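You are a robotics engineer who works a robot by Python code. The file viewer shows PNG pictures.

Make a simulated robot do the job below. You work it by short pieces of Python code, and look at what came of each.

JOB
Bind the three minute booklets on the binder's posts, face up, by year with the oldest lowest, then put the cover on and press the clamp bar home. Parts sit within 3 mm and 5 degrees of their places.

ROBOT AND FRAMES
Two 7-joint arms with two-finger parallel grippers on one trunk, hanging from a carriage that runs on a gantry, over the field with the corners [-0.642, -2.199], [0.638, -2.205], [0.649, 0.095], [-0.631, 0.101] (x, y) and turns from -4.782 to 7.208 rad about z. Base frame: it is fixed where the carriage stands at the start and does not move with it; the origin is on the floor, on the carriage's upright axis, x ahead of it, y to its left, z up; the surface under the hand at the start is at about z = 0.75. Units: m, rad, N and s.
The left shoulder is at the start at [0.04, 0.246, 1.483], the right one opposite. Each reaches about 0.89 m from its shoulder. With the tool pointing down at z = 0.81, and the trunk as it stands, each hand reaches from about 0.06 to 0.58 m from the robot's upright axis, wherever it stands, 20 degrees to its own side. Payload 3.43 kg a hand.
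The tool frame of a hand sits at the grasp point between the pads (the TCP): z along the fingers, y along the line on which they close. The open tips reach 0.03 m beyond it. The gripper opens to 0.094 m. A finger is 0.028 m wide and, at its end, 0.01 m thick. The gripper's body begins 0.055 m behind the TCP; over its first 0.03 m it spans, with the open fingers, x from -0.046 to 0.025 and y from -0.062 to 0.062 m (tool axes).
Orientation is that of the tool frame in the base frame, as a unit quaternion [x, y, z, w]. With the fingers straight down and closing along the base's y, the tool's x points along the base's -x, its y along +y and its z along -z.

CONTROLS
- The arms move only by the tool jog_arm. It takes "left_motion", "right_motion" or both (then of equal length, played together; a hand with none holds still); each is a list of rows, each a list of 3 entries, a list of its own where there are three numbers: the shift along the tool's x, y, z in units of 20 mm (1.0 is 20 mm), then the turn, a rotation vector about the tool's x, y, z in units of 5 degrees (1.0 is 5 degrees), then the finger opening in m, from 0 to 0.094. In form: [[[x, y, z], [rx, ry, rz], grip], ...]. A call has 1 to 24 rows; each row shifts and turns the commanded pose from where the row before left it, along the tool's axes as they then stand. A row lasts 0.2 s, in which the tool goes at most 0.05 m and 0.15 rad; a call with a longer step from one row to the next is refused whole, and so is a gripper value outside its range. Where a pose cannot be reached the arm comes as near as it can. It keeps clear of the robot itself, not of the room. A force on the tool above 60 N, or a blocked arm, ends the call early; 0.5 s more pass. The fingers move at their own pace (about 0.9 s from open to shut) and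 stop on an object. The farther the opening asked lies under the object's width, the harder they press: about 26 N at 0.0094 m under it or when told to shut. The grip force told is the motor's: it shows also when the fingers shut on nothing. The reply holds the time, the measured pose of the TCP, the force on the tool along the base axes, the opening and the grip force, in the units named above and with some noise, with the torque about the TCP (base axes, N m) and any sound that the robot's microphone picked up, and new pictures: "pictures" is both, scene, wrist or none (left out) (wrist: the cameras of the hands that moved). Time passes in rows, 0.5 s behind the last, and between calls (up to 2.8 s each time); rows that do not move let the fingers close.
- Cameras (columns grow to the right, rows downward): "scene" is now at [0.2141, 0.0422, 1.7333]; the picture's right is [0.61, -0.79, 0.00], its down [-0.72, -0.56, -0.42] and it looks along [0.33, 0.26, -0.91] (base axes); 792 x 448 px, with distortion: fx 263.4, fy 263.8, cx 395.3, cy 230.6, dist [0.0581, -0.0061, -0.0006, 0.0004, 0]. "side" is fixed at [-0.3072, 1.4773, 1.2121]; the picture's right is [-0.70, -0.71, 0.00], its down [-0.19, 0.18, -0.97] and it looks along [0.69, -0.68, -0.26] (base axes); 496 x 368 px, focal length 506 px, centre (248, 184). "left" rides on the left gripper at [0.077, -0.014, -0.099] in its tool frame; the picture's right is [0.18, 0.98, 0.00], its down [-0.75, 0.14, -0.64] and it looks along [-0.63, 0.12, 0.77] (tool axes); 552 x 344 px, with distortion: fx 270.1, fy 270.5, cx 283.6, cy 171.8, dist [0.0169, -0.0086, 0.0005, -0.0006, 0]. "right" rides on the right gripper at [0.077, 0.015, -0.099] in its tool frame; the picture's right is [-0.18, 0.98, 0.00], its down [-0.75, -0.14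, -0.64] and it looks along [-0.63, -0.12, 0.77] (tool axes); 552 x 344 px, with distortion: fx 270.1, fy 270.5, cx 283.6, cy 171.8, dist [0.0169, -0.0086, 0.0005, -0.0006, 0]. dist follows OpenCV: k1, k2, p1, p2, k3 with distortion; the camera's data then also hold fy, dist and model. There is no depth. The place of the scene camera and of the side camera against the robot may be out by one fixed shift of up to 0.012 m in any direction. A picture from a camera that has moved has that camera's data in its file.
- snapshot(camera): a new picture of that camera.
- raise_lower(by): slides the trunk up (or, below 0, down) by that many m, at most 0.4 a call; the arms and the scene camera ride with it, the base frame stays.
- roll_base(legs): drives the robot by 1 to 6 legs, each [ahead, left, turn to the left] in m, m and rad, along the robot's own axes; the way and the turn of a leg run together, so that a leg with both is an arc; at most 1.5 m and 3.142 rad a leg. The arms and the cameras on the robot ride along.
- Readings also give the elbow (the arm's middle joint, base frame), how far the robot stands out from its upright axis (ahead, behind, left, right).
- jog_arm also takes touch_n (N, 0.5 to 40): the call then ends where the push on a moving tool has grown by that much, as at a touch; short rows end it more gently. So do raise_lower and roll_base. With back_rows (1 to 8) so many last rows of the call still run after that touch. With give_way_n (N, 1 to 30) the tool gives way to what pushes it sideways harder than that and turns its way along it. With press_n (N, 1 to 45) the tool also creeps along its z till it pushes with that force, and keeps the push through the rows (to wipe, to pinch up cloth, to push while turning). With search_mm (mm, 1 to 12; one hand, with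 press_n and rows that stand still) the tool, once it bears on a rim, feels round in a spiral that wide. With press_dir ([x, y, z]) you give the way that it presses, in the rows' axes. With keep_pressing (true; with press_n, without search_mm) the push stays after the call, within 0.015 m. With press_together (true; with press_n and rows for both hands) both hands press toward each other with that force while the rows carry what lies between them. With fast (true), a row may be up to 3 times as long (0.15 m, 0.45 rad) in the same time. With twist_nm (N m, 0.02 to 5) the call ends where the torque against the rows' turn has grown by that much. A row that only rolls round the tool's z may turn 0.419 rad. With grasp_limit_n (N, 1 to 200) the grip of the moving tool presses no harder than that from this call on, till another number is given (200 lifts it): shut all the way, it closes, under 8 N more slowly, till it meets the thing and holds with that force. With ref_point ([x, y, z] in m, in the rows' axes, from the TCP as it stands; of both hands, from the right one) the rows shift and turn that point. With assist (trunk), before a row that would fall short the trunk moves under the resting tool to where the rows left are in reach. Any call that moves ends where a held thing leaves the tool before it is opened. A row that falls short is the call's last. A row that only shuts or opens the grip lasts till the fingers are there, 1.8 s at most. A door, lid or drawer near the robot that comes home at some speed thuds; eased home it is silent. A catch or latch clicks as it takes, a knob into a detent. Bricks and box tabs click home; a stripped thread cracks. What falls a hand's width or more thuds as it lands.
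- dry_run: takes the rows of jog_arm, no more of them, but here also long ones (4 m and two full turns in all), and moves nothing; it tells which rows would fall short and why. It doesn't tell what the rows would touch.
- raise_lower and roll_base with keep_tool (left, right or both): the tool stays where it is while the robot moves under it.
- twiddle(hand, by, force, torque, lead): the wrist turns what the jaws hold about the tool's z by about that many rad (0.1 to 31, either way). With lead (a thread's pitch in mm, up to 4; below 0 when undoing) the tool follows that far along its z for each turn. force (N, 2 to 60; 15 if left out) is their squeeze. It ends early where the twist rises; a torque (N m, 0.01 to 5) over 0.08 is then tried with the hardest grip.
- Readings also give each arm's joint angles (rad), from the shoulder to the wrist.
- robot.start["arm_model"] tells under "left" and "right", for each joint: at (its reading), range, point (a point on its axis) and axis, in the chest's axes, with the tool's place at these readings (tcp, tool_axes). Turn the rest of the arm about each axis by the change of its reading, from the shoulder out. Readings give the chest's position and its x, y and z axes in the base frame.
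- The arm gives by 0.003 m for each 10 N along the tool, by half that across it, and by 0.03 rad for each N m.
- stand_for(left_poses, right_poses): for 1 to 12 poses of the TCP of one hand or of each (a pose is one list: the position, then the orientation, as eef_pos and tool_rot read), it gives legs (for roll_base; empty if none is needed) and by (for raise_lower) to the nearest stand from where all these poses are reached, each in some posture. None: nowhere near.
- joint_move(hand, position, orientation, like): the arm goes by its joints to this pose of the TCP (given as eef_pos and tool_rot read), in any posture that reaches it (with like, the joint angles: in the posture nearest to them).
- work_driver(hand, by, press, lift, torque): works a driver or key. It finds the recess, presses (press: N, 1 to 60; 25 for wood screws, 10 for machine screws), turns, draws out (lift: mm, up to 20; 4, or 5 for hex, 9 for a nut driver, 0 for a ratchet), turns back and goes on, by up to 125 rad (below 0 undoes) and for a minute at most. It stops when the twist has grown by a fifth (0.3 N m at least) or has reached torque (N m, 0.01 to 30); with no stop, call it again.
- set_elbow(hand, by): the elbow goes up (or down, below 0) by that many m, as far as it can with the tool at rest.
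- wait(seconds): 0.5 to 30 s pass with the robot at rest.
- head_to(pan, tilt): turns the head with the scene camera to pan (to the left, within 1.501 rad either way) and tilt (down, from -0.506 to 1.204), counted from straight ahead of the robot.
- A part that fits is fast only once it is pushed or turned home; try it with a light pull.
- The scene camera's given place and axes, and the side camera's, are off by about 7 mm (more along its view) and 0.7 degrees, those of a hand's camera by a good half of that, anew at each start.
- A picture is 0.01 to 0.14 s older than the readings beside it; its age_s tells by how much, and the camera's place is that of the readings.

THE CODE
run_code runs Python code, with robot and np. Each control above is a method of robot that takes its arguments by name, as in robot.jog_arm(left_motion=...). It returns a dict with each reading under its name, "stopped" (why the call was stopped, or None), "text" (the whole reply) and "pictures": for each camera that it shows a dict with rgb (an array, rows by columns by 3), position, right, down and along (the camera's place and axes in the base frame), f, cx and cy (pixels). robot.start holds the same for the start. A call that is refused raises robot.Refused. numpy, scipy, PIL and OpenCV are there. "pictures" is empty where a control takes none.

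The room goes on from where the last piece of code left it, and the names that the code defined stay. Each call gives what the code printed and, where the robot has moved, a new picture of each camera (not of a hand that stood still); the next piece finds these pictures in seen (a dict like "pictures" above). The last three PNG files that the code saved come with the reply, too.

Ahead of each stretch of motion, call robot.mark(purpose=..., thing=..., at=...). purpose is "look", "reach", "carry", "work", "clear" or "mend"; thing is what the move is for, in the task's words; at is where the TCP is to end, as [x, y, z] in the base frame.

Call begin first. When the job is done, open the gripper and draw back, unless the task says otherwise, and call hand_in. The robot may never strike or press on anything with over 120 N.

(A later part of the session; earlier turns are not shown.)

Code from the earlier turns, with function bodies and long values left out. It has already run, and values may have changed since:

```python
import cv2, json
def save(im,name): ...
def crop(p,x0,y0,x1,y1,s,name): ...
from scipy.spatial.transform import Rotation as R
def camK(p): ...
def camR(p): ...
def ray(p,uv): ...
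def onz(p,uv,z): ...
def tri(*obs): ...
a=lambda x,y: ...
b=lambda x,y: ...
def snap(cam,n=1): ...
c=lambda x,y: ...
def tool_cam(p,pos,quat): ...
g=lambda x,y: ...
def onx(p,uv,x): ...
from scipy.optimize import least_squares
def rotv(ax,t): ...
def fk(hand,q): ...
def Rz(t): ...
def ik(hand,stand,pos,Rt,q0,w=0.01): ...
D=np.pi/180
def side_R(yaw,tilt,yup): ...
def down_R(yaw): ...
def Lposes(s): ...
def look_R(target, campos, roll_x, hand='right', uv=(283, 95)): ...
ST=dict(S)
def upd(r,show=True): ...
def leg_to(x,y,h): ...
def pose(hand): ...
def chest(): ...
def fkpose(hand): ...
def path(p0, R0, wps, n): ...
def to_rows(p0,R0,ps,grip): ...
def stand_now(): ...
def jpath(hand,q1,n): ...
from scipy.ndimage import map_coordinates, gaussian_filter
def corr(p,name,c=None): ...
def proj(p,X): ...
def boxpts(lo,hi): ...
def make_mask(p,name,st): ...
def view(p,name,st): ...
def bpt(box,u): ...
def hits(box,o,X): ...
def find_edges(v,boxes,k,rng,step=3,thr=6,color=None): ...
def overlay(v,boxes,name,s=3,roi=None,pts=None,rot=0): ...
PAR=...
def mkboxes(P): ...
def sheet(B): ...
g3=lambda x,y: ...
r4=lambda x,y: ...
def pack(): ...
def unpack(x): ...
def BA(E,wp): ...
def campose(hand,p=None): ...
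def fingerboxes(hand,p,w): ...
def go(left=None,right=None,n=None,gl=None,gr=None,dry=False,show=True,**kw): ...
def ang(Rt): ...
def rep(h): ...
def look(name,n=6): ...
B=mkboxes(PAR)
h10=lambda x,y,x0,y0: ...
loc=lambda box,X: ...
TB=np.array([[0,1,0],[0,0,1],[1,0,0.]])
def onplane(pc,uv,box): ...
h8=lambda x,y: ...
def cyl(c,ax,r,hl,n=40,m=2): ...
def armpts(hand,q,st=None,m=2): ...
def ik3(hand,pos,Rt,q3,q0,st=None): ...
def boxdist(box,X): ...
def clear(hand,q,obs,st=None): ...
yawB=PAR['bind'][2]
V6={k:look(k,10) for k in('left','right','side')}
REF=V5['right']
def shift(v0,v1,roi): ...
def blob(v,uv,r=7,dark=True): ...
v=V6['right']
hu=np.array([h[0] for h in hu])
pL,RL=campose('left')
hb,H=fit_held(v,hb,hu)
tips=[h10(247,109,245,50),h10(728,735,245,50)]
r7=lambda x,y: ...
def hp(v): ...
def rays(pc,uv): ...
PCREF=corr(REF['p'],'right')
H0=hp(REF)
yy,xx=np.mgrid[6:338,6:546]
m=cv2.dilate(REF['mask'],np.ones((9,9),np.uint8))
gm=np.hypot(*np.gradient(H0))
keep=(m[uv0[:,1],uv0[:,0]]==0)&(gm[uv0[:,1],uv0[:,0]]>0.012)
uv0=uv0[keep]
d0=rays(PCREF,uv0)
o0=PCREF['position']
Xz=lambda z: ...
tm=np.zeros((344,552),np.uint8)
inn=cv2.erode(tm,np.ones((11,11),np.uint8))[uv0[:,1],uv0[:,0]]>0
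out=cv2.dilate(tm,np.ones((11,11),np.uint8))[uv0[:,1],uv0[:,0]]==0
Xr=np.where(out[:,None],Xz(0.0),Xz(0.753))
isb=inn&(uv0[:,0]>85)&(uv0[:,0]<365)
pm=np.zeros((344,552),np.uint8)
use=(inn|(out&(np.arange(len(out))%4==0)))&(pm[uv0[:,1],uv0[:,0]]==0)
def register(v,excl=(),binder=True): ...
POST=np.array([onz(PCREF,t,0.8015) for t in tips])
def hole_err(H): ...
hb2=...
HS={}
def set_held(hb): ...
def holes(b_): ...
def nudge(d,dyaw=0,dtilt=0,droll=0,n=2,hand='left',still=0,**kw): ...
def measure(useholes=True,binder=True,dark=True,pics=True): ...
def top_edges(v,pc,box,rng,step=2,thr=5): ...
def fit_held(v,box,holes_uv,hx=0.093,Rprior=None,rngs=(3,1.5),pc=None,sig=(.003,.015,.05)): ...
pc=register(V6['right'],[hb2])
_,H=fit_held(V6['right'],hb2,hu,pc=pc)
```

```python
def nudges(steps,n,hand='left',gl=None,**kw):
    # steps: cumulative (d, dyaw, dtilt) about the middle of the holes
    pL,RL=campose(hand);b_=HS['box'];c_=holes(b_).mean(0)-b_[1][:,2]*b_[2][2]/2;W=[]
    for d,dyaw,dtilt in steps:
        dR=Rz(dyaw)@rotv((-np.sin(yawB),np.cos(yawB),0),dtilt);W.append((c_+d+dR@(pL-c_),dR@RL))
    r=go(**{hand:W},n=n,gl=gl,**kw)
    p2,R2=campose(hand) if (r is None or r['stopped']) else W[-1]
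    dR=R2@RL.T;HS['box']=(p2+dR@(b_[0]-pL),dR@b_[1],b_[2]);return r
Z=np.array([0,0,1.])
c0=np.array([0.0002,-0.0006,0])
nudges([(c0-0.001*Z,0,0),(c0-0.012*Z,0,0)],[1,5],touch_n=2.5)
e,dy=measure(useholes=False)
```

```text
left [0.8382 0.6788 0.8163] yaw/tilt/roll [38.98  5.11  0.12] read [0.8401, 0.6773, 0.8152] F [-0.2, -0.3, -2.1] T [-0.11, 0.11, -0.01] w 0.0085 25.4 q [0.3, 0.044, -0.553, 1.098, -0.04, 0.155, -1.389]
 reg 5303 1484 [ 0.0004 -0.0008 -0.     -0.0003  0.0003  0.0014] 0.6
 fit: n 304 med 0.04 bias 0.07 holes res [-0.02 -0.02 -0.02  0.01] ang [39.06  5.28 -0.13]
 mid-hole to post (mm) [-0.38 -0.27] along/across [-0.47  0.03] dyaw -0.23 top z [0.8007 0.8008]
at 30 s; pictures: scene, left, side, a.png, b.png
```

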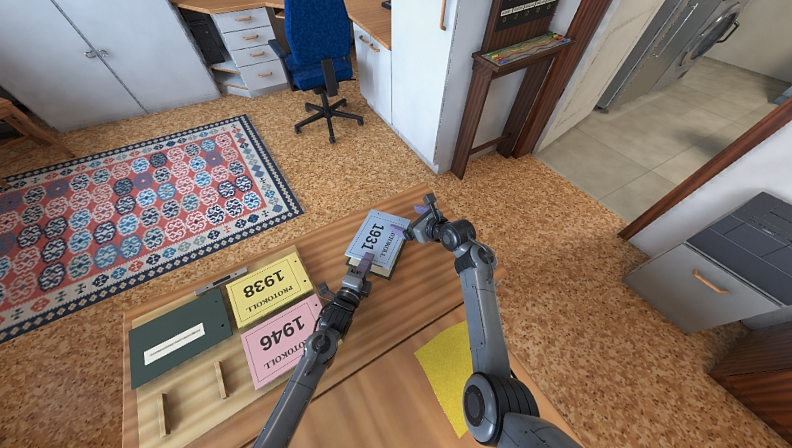

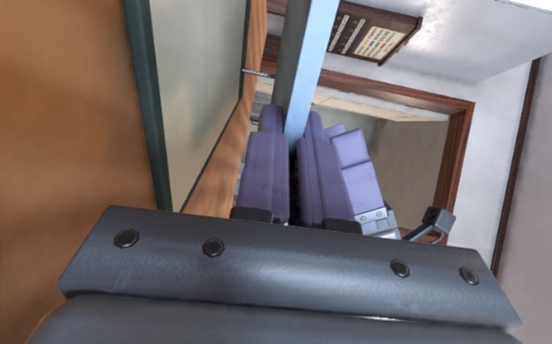

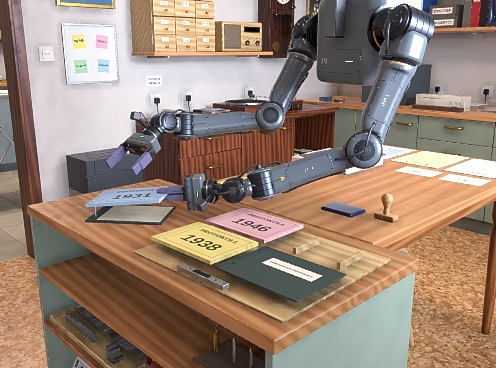

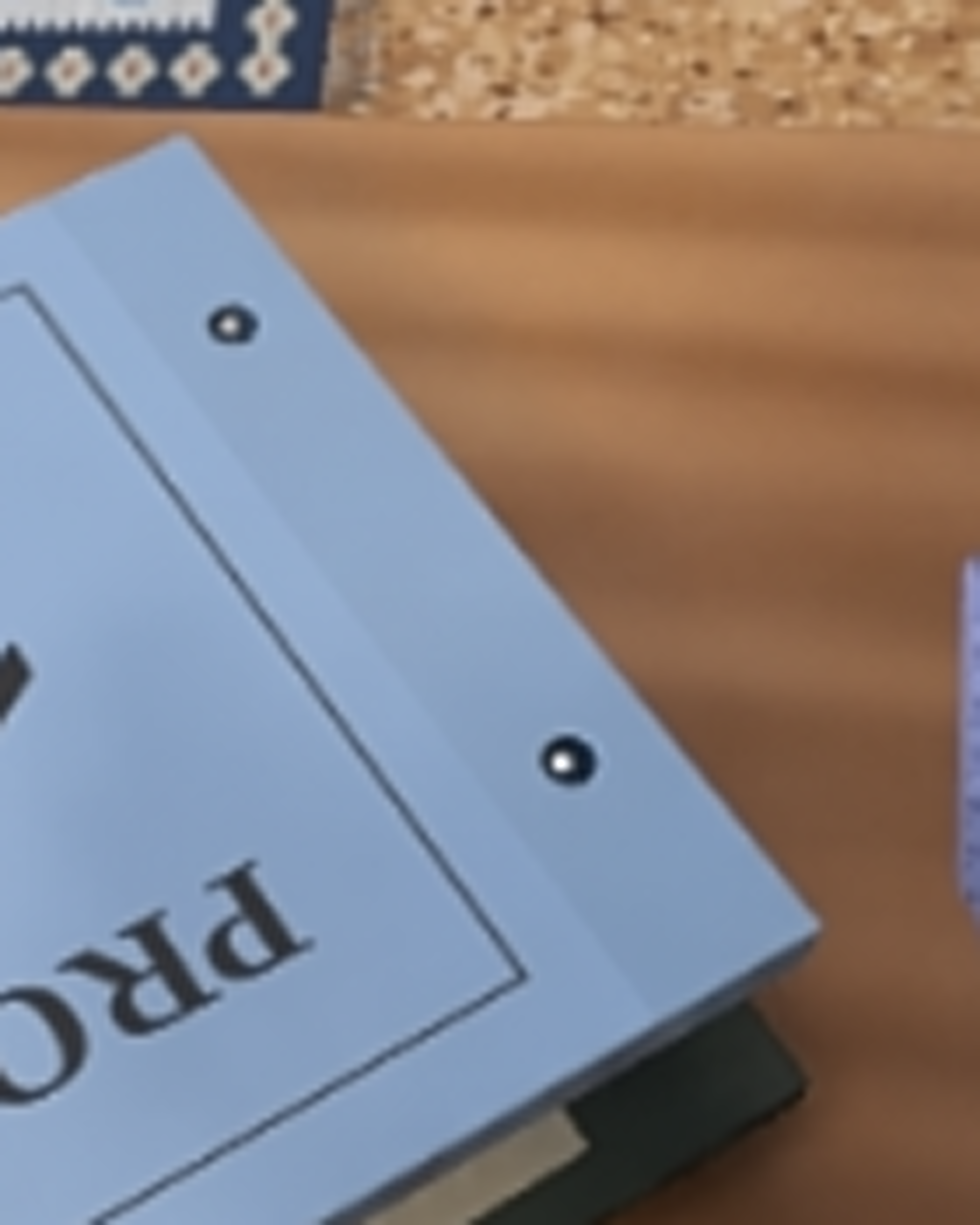

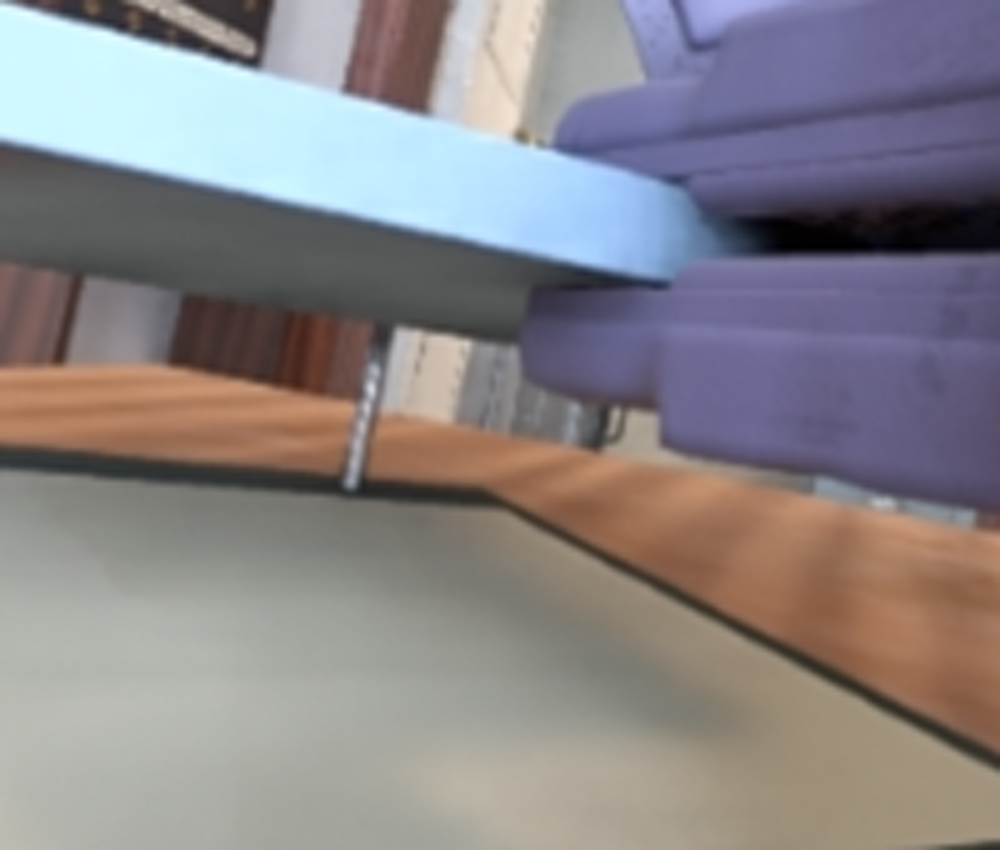

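```python
AL=Rz(yawB)[:,0];AC=Rz(yawB)[:,1]
nudges([(-0.0004*AL-0.012*Z,0,0.3*D),(-0.0004*AL-0.025*Z,0,2.3*D)],[3,4],touch_n=3)
e,dy=measure(useholes=False);print(clear('left',ST['left_joint angles'],['b46','b38']))
```

```text
left [0.8404 0.6777 0.8014] yaw/tilt/roll [38.99  7.35 -0.19] read [0.8409, 0.678, 0.8008] F [-0.7, -0.5, -3.4] T [-0.1, 0.16, 0.01] w 0.0085 25.9 q [0.312, 0.035, -0.559, 1.052, -0.042, 0.145, -1.386]
 reg 4530 715 [ 0.0005 -0.0005 -0.0002 -0.0001  0.0004  0.0015] 0.52
 fit: n 274 med 0.04 bias 0.07 holes res [-0.01 -0.02  0.   -0.  ] ang [39.03  7.48 -0.45]
 mid-hole to post (mm) [-0.7  0.9] along/across [0.02 1.14] dyaw -0.24 top z [0.7765 0.7771]
{'j7': (33, 29), 'j6': (12, 32), 'j5': (15, 42), 'fore': (63, 73), 'body': (56, 11)}
at 32 s; pictures: scene, left, side, a.png, b.png
```

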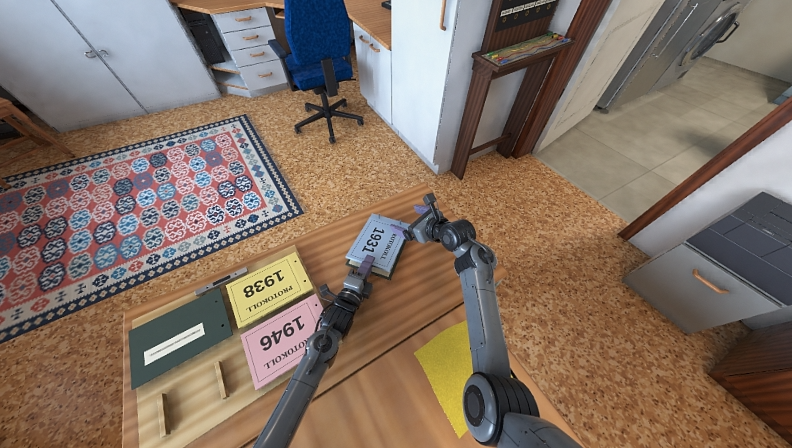

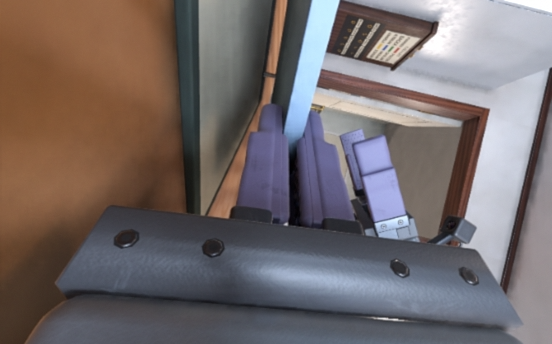

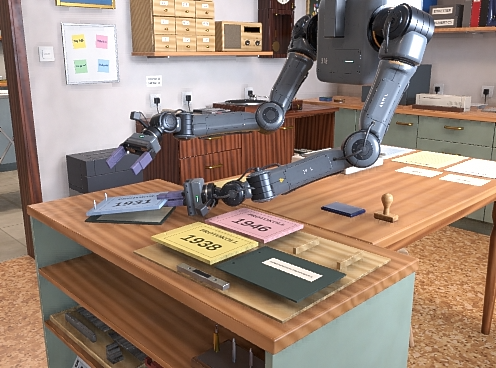

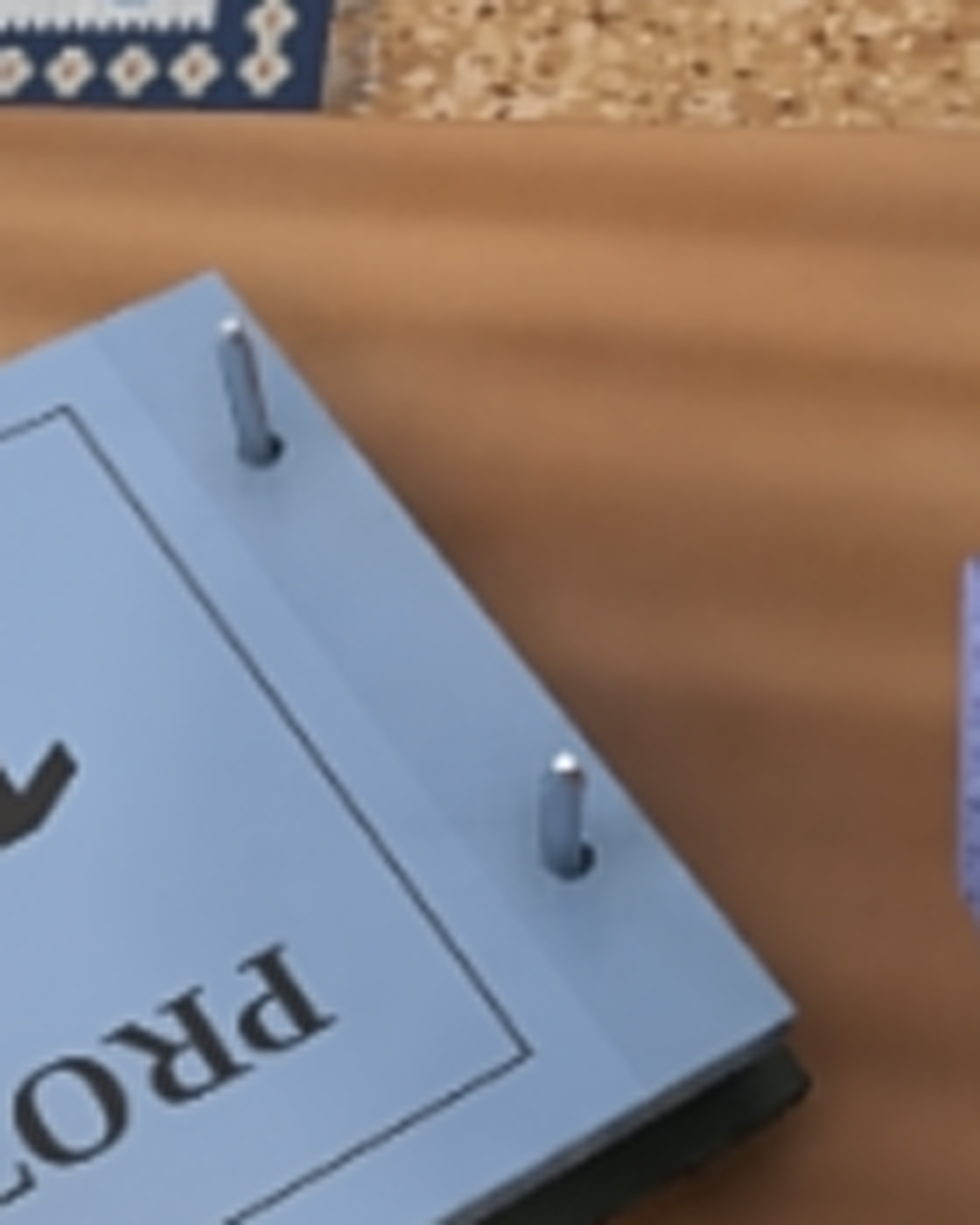

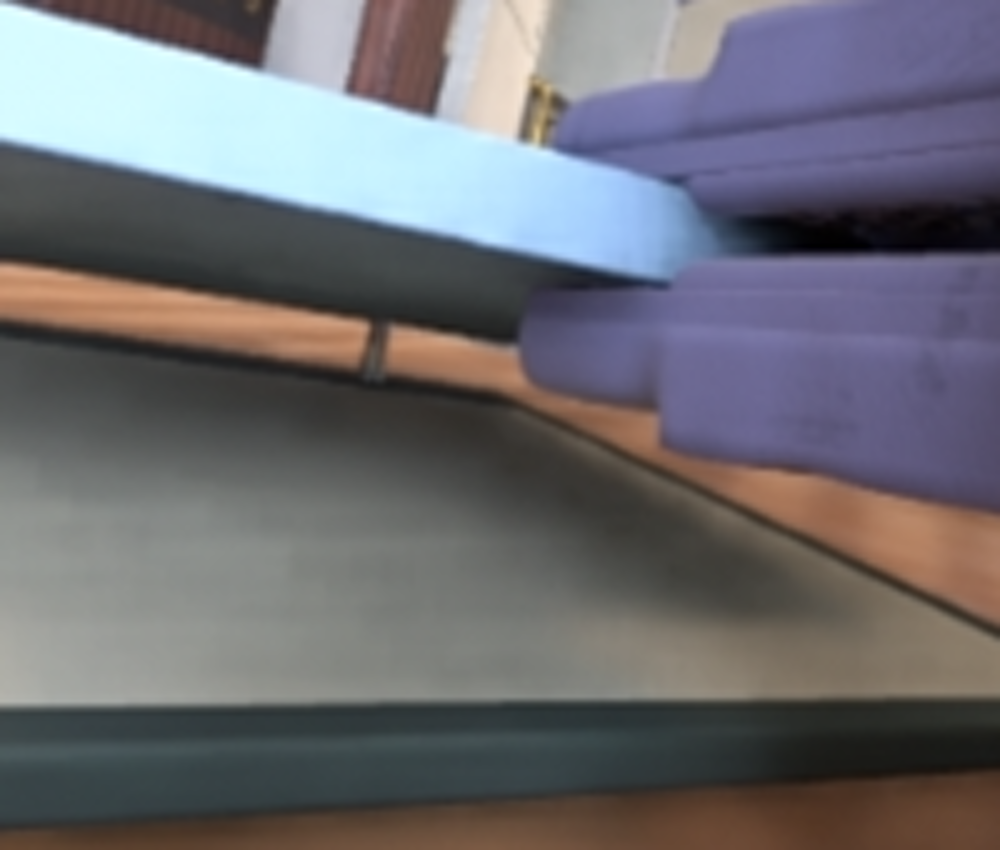

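```python
pL,RL=campose('left')
robot.mark(purpose='clear',thing='booklet 1931',at=(pL-0.04*AL).tolist())
go(left=[(pL+0.0006*AC,RL),(pL+0.0006*AC-0.008*AL,RL)],n=[7,2],gl=[0.016,0.026,0.036,0.046,0.056,0.056,0.056,0.056,0.056])
vr=look('right');vl=look('left');crop(vr['p'],235,15,375,190,7,'a.png');overlay(vl,{},'b.png',s=5,roi=(170,0,340,200),rot=1)
print(clear('left',ST['left_joint angles'],['b46','b38']))
```

```text
left [0.8318 0.6741 0.8006] yaw/tilt/roll [38.98  7.33 -0.02] read [0.8325, 0.6731, 0.8] F [0.4, -0.1, -1.3] T [0.0, 0.0, -0.02] w 0.0568 0.2 q [0.288, 0.054, -0.559, 1.091, -0.042, 0.138, -1.384]
{'j7': (26, 29), 'j6': (9, 32), 'j5': (16, 41), 'fore': (65, 72), 'body': (48, 11)}
at 36 s; pictures: scene, left, side, a.png, b.png
```

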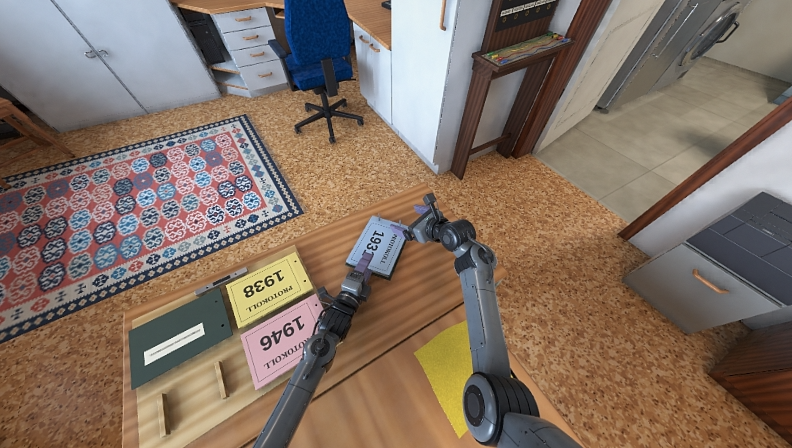

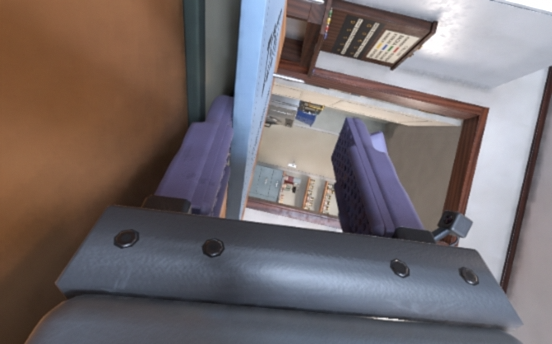

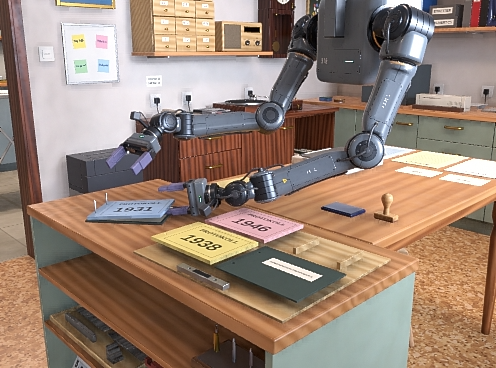

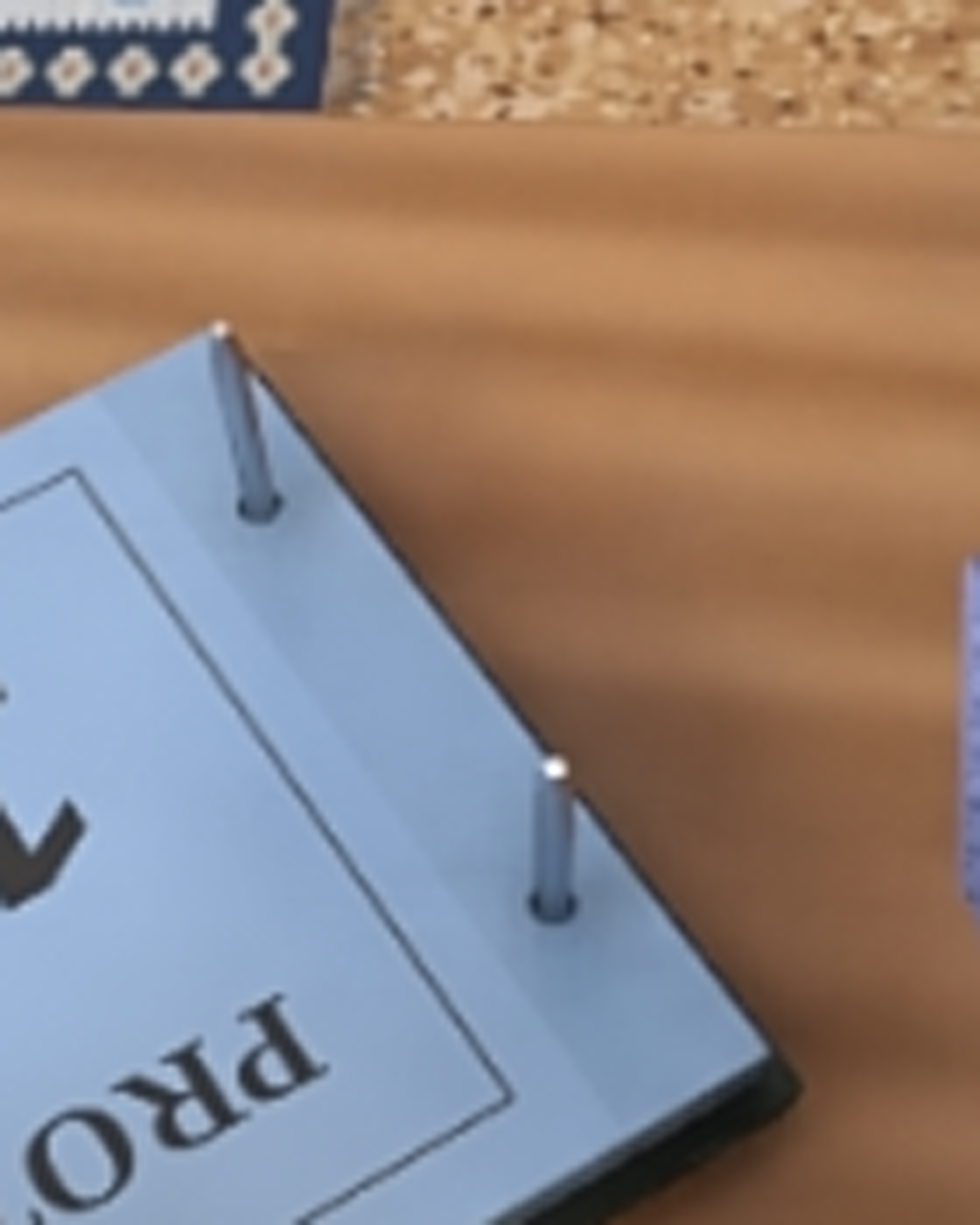

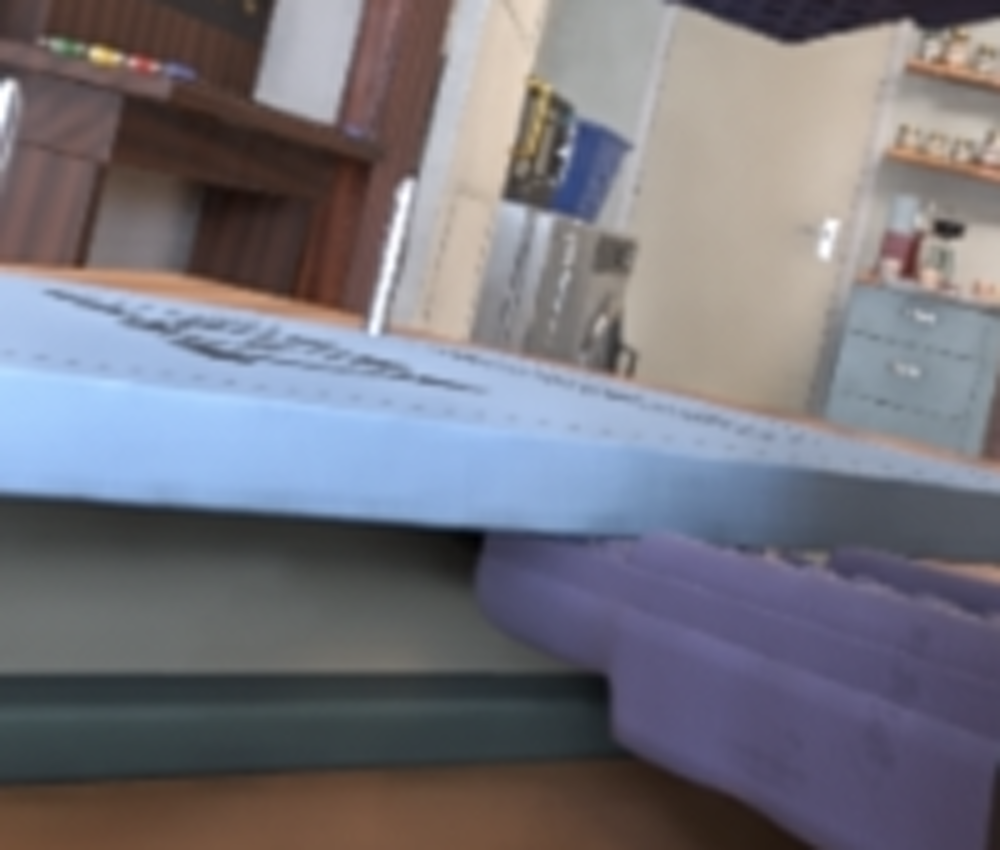

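```python
def check_path(hand,W,n,obs):
    p0,R0=campose(hand);q=np.array(ST[hand+'_joint angles']);out={}
    for p,Rt in path(p0,R0,W,n):
        q,e=ik3(hand,p,Rt,q[2],q)
        for k,x in clear(hand,q,obs).items(): out[k]=tuple(int(t) for t in np.minimum(out.get(k,x),x))
    return out
pL,RL=campose('left');tip=pL+RL@[0,-0.033,0.03]
R1=side_R(yawB,9.5*D,1);W=[(tip-0.024*AL-R1@[0,-0.033,0.03],R1)];W.append((W[0][0]-0.025*AL+0.06*Z,side_R(yawB-5*D,12*D,1)))
print(W[0][0],check_path('left',W,[4,3],['b46','b38']))
robot.mark(purpose='clear',thing='booklet 1931',at=W[1][0].tolist())
go(left=W[:1],n=[4])
vr=look('right');vl=look('left');crop(vr['p'],235,15,375,190,7,'a.png');overlay(vl,{},'b.png',s=5,roi=(170,0,340,200),rot=1);
```

```text
[0.8142 0.66   0.8015] {'j7': (17, 31), 'j6': (11, 35), 'j5': (19, 43), 'fore': (68, 73), 'body': (26, 13)}
left [0.8146 0.6592 0.8014] yaw/tilt/roll [38.65  9.26 -0.24] read [0.8164, 0.6591, 0.8019] F [1.0, -0.5, 0.2] T [0.03, 0.01, -0.01] w 0.0562 0.1 q [0.225, 0.105, -0.557, 1.213, -0.054, 0.065, -1.37]
at 37 s; pictures: scene, left, side, a.png, b.png
```

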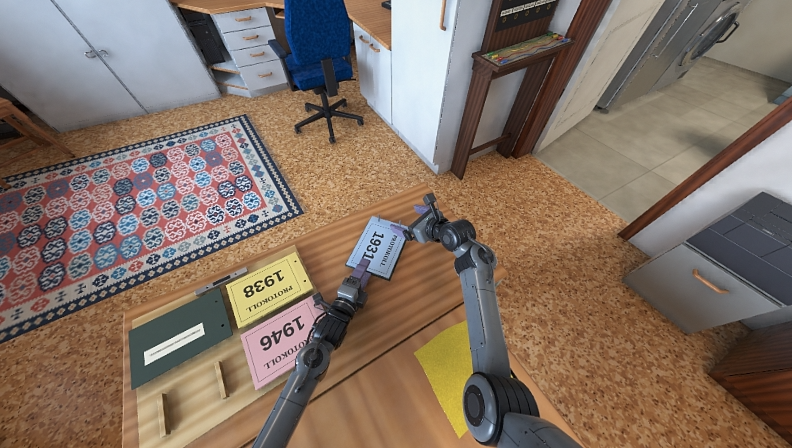

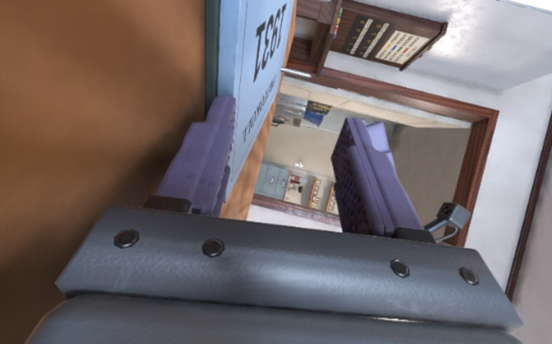

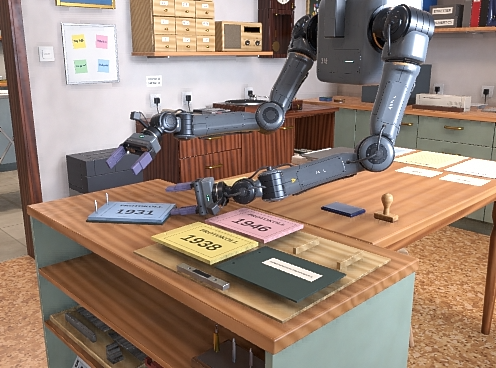

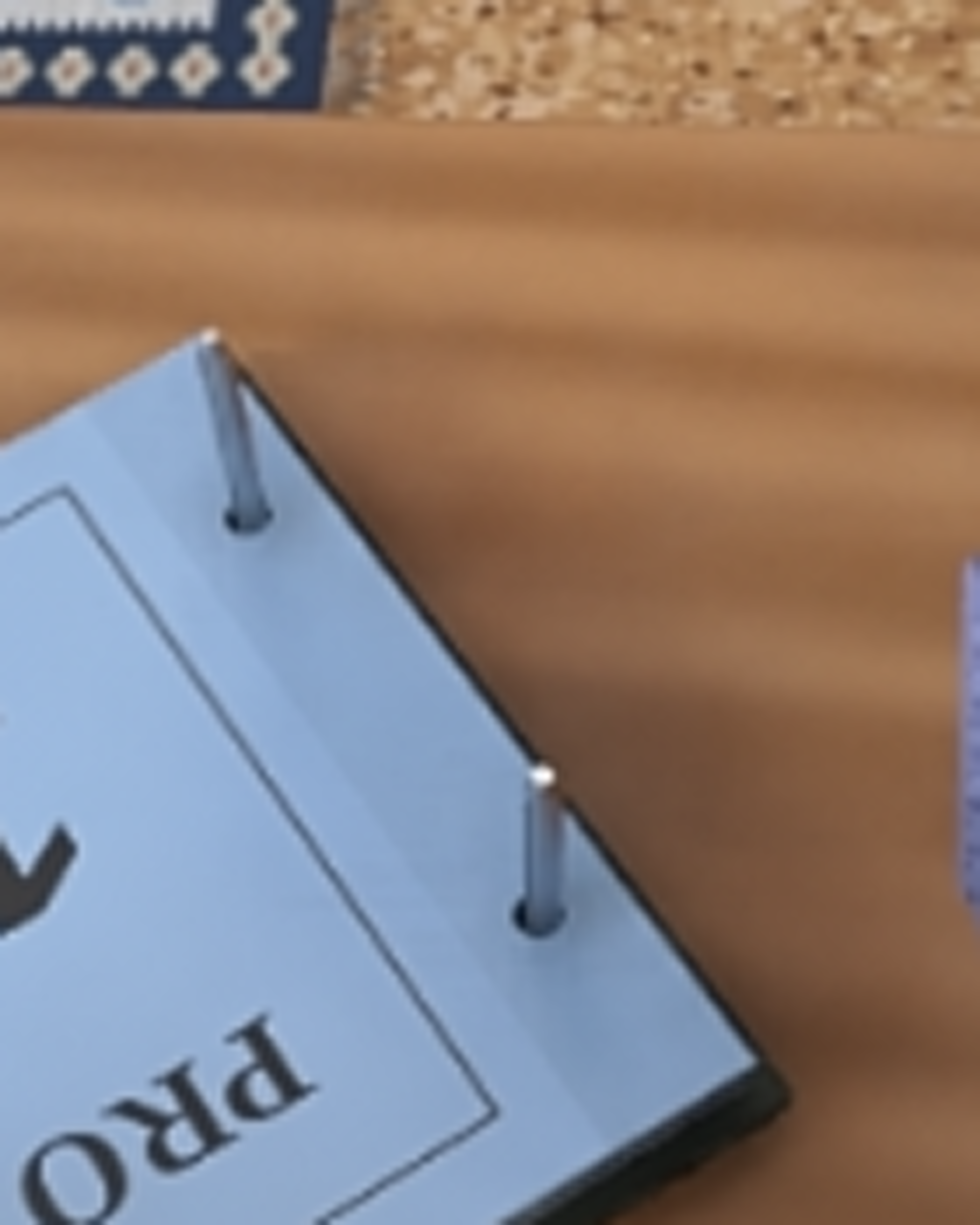

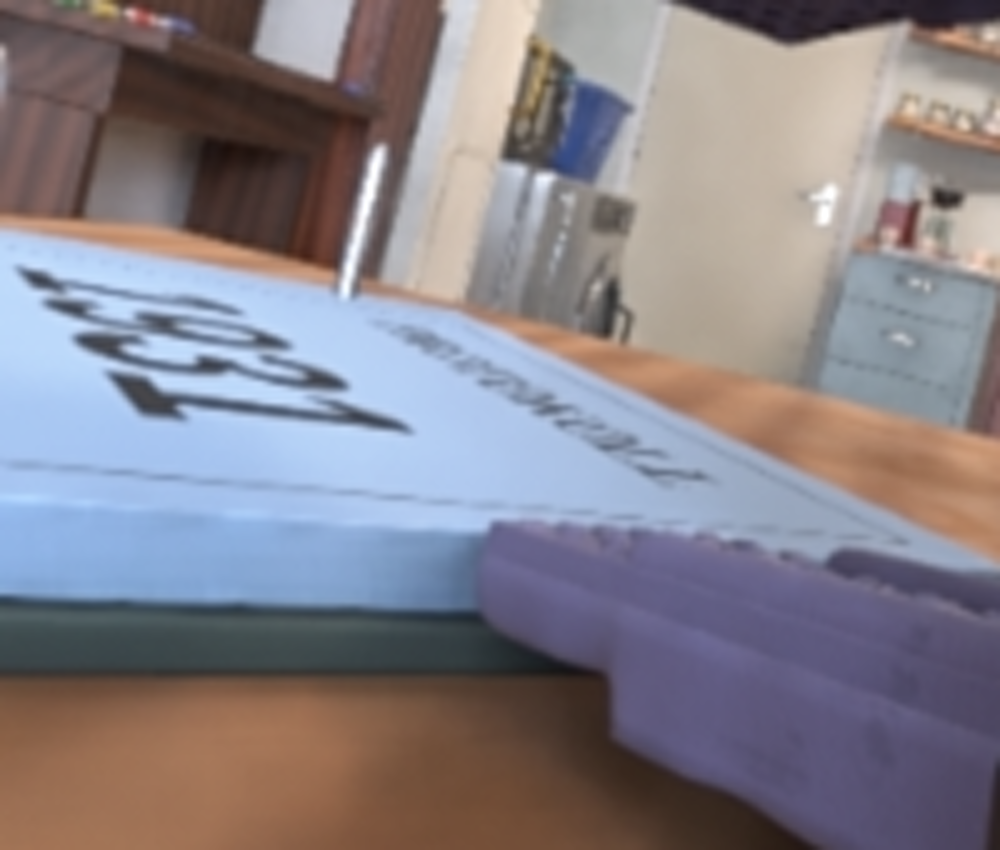

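```python
V7={'right':look('right',16),'left':vl,'side':look('side')}
go(left=[(W[1][0]+0.005*Z,W[1][1])],n=[3],gl=0.045)
robot.mark(purpose='reach',thing='booklet 1938',at=[0.46,0.773,0.82])
r=upd(robot.roll_base(legs=[leg_to(0.41,0.085,ST['robot x, y, heading'][2])]),False);print(r['stopped'],ST['robot x, y, heading'])
V8={k:look(k,8) for k in('left','right','scene','side')}
overlay(V8['right'],{k:B[k] for k in('b38','tray','bar')},'a.png',s=3,roi=(0,0,552,280));rep('left');rep('right')
def lean_R(zdir,ydir):
    z=np.array(zdir,float);z/=np.linalg.norm(z);y=np.array(ydir,float);y-=z*(y@z);y/=np.linalg.norm(y);return np.array([np.cross(y,z),y,z]).T
c38,R38,d38=B['b38'];el=52*D
RP=lean_R(R38@[0,np.cos(el),-np.sin(el)],R38[:,0])
contact=c38+R38@[0.095,0,0];PP_=contact-RP@[-0.014,-0.010,0.03];print(PP_)
Rp38=side_R(PAR['b38'][2],15*D,1);pre38=np.array([0.412,0.7718,0.838])
go(left=[(pre38,Rp38)],right=[(PP_+0.012*Z,RP)],n=[8],gl=0.045,gr=0.0,dry=True)
```

```text
left [0.7953 0.6437 0.8668] yaw/tilt/roll [34.02 12.13  0.34] read [0.7955, 0.6426, 0.8672] F [1.2, 0.1, 0.8] T [-0.01, -0.01, -0.03] w 0.0452 0.1 q [0.171, 0.223, -0.518, 1.534, -0.194, -0.169, -1.297]
None [0.4007, 0.0881, 1.227]
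left [0.5831 0.6459 0.8669] yaw/tilt/roll [33.88 11.97  0.3 ] read [0.5839, 0.6452, 0.8671] F [-0.5, 0.4, -0.1] T [-0.01, 0.01, -0.03] w 0.0452 0.1 q [0.173, 0.223, -0.518, 1.532, -0.194, -0.166, -1.295]
right [0.7962 0.7053 0.8863] yaw/tilt/roll [100.55  30.59  59.16] read [0.7973, 0.7055, 0.8864] F [0.7, 0.4, 0.8] T [0.0, 0.0, 0.0] w 0.0941 0.0 q [0.51, -0.199, 0.417, 1.192, -0.62, -0.801, 2.747]
[0.6696 0.7726 0.8109]
DRY: every row is in reach
at 40 s; pictures: scene, right, left, side, a.png
```

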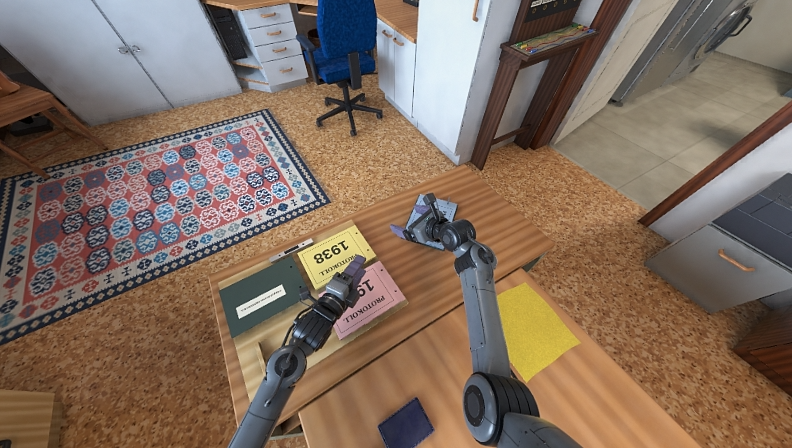

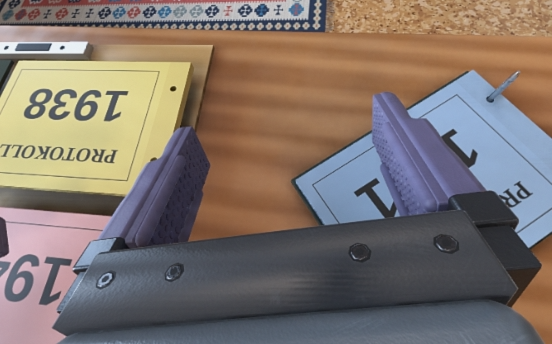

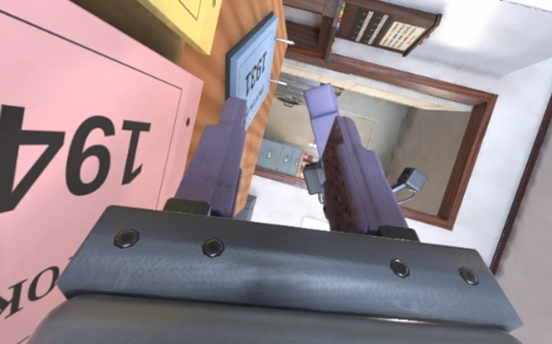

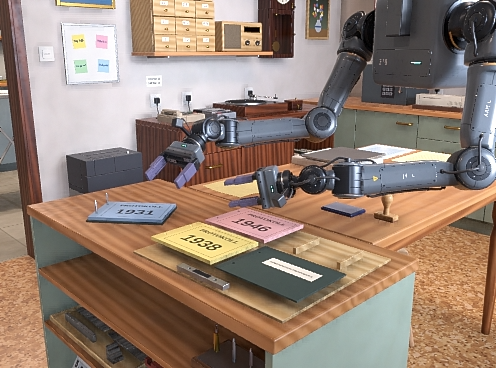

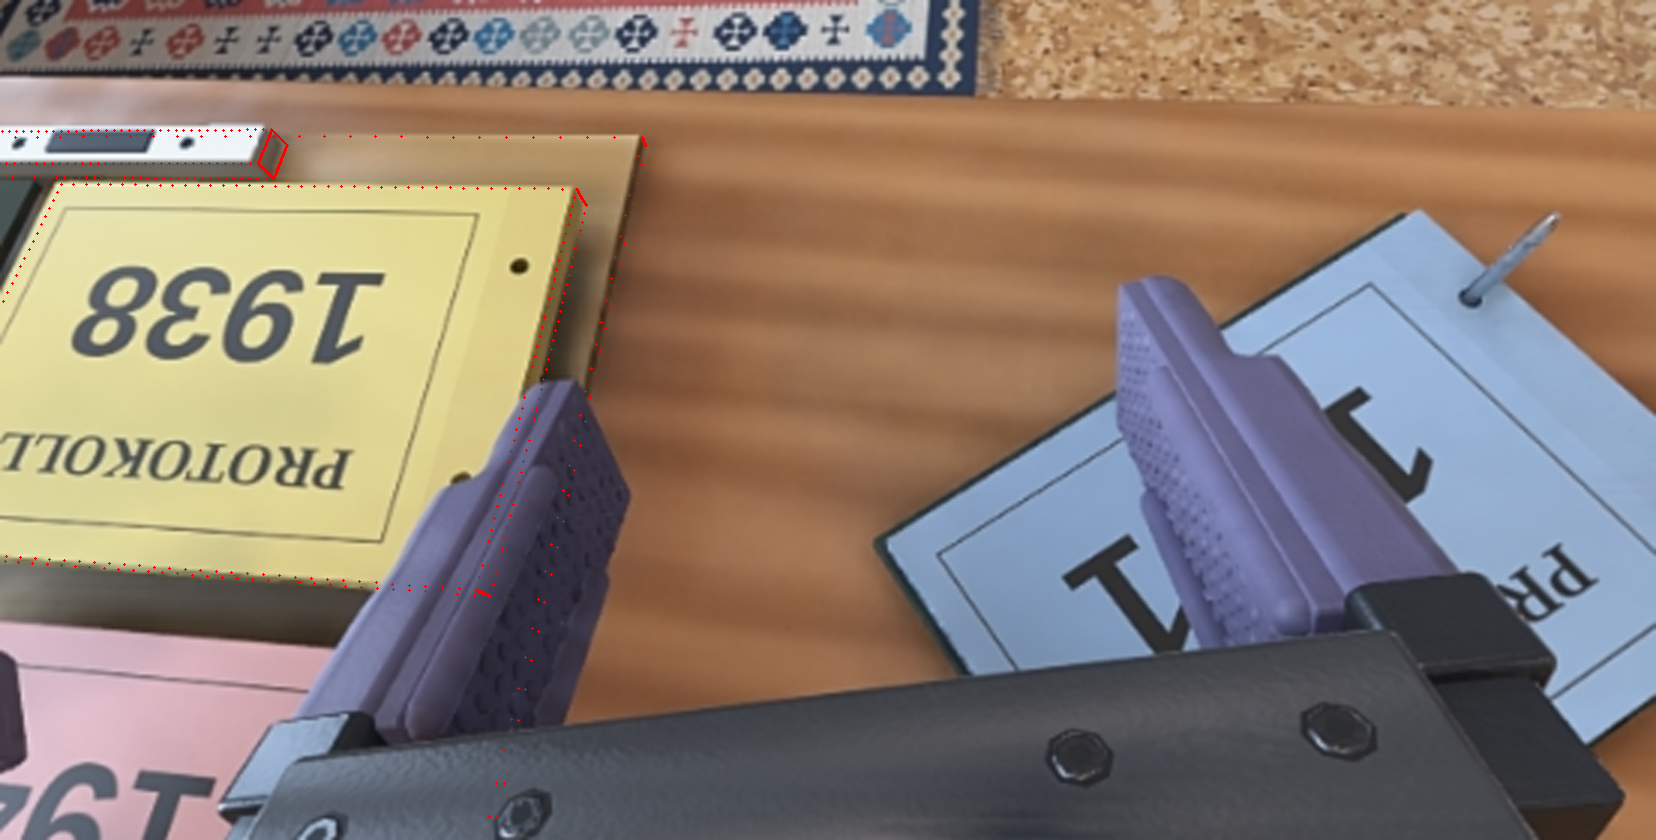

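```python
print(check_path('left',[(pre38,Rp38)],[8],['b46','b38','cov','bar']))
robot.mark(purpose='reach',thing='booklet 1938',at=pre38.tolist())
go(left=[(pre38,Rp38)],right=[(PP_+0.006*Z-[0.001,0,0],RP)],n=[9],gl=0.045,gr=0.0)
V9={k:look(k,8) for k in('left','right','side')}
overlay(V9['right'],{k:B[k] for k in('b38','tray')},'a.png',s=3,roi=(0,0,552,280))
overlay(V9['left'],{k:B[k] for k in('b38',)},'b.png',s=6,roi=(170,0,380,200),rot=1)
overlay(V9['side'],{},'c.png',s=6,roi=(120,150,370,300));
```

```text
{'j7': (63, 86), 'j6': (75, 99), 'j5': (107, 110), 'fore': (147, 133), 'body': (37, 61)}
left [0.4137 0.7732 0.8369] yaw/tilt/roll [ 1.79 15.23 -0.01] read [0.4139, 0.7718, 0.8383] F [-0.5, 1.2, -0.7] T [0.02, -0.01, 0.02] w 0.0452 0.1 q [0.969, 0.429, -1.171, 0.387, -0.827, 0.991, -1.304]
right [0.6726 0.7757 0.8154] yaw/tilt/roll [91.57 51.79 38.21] read [0.6724, 0.7736, 0.8169] F [-0.6, 1.0, -0.7] T [0.03, -0.01, -0.02] w 0.0 20.4 q [0.777, -0.318, 0.044, 0.614, 0.129, -0.749, 2.756]
at 43 s; pictures: scene, right, left, side, a.png, b.png, c.png
```

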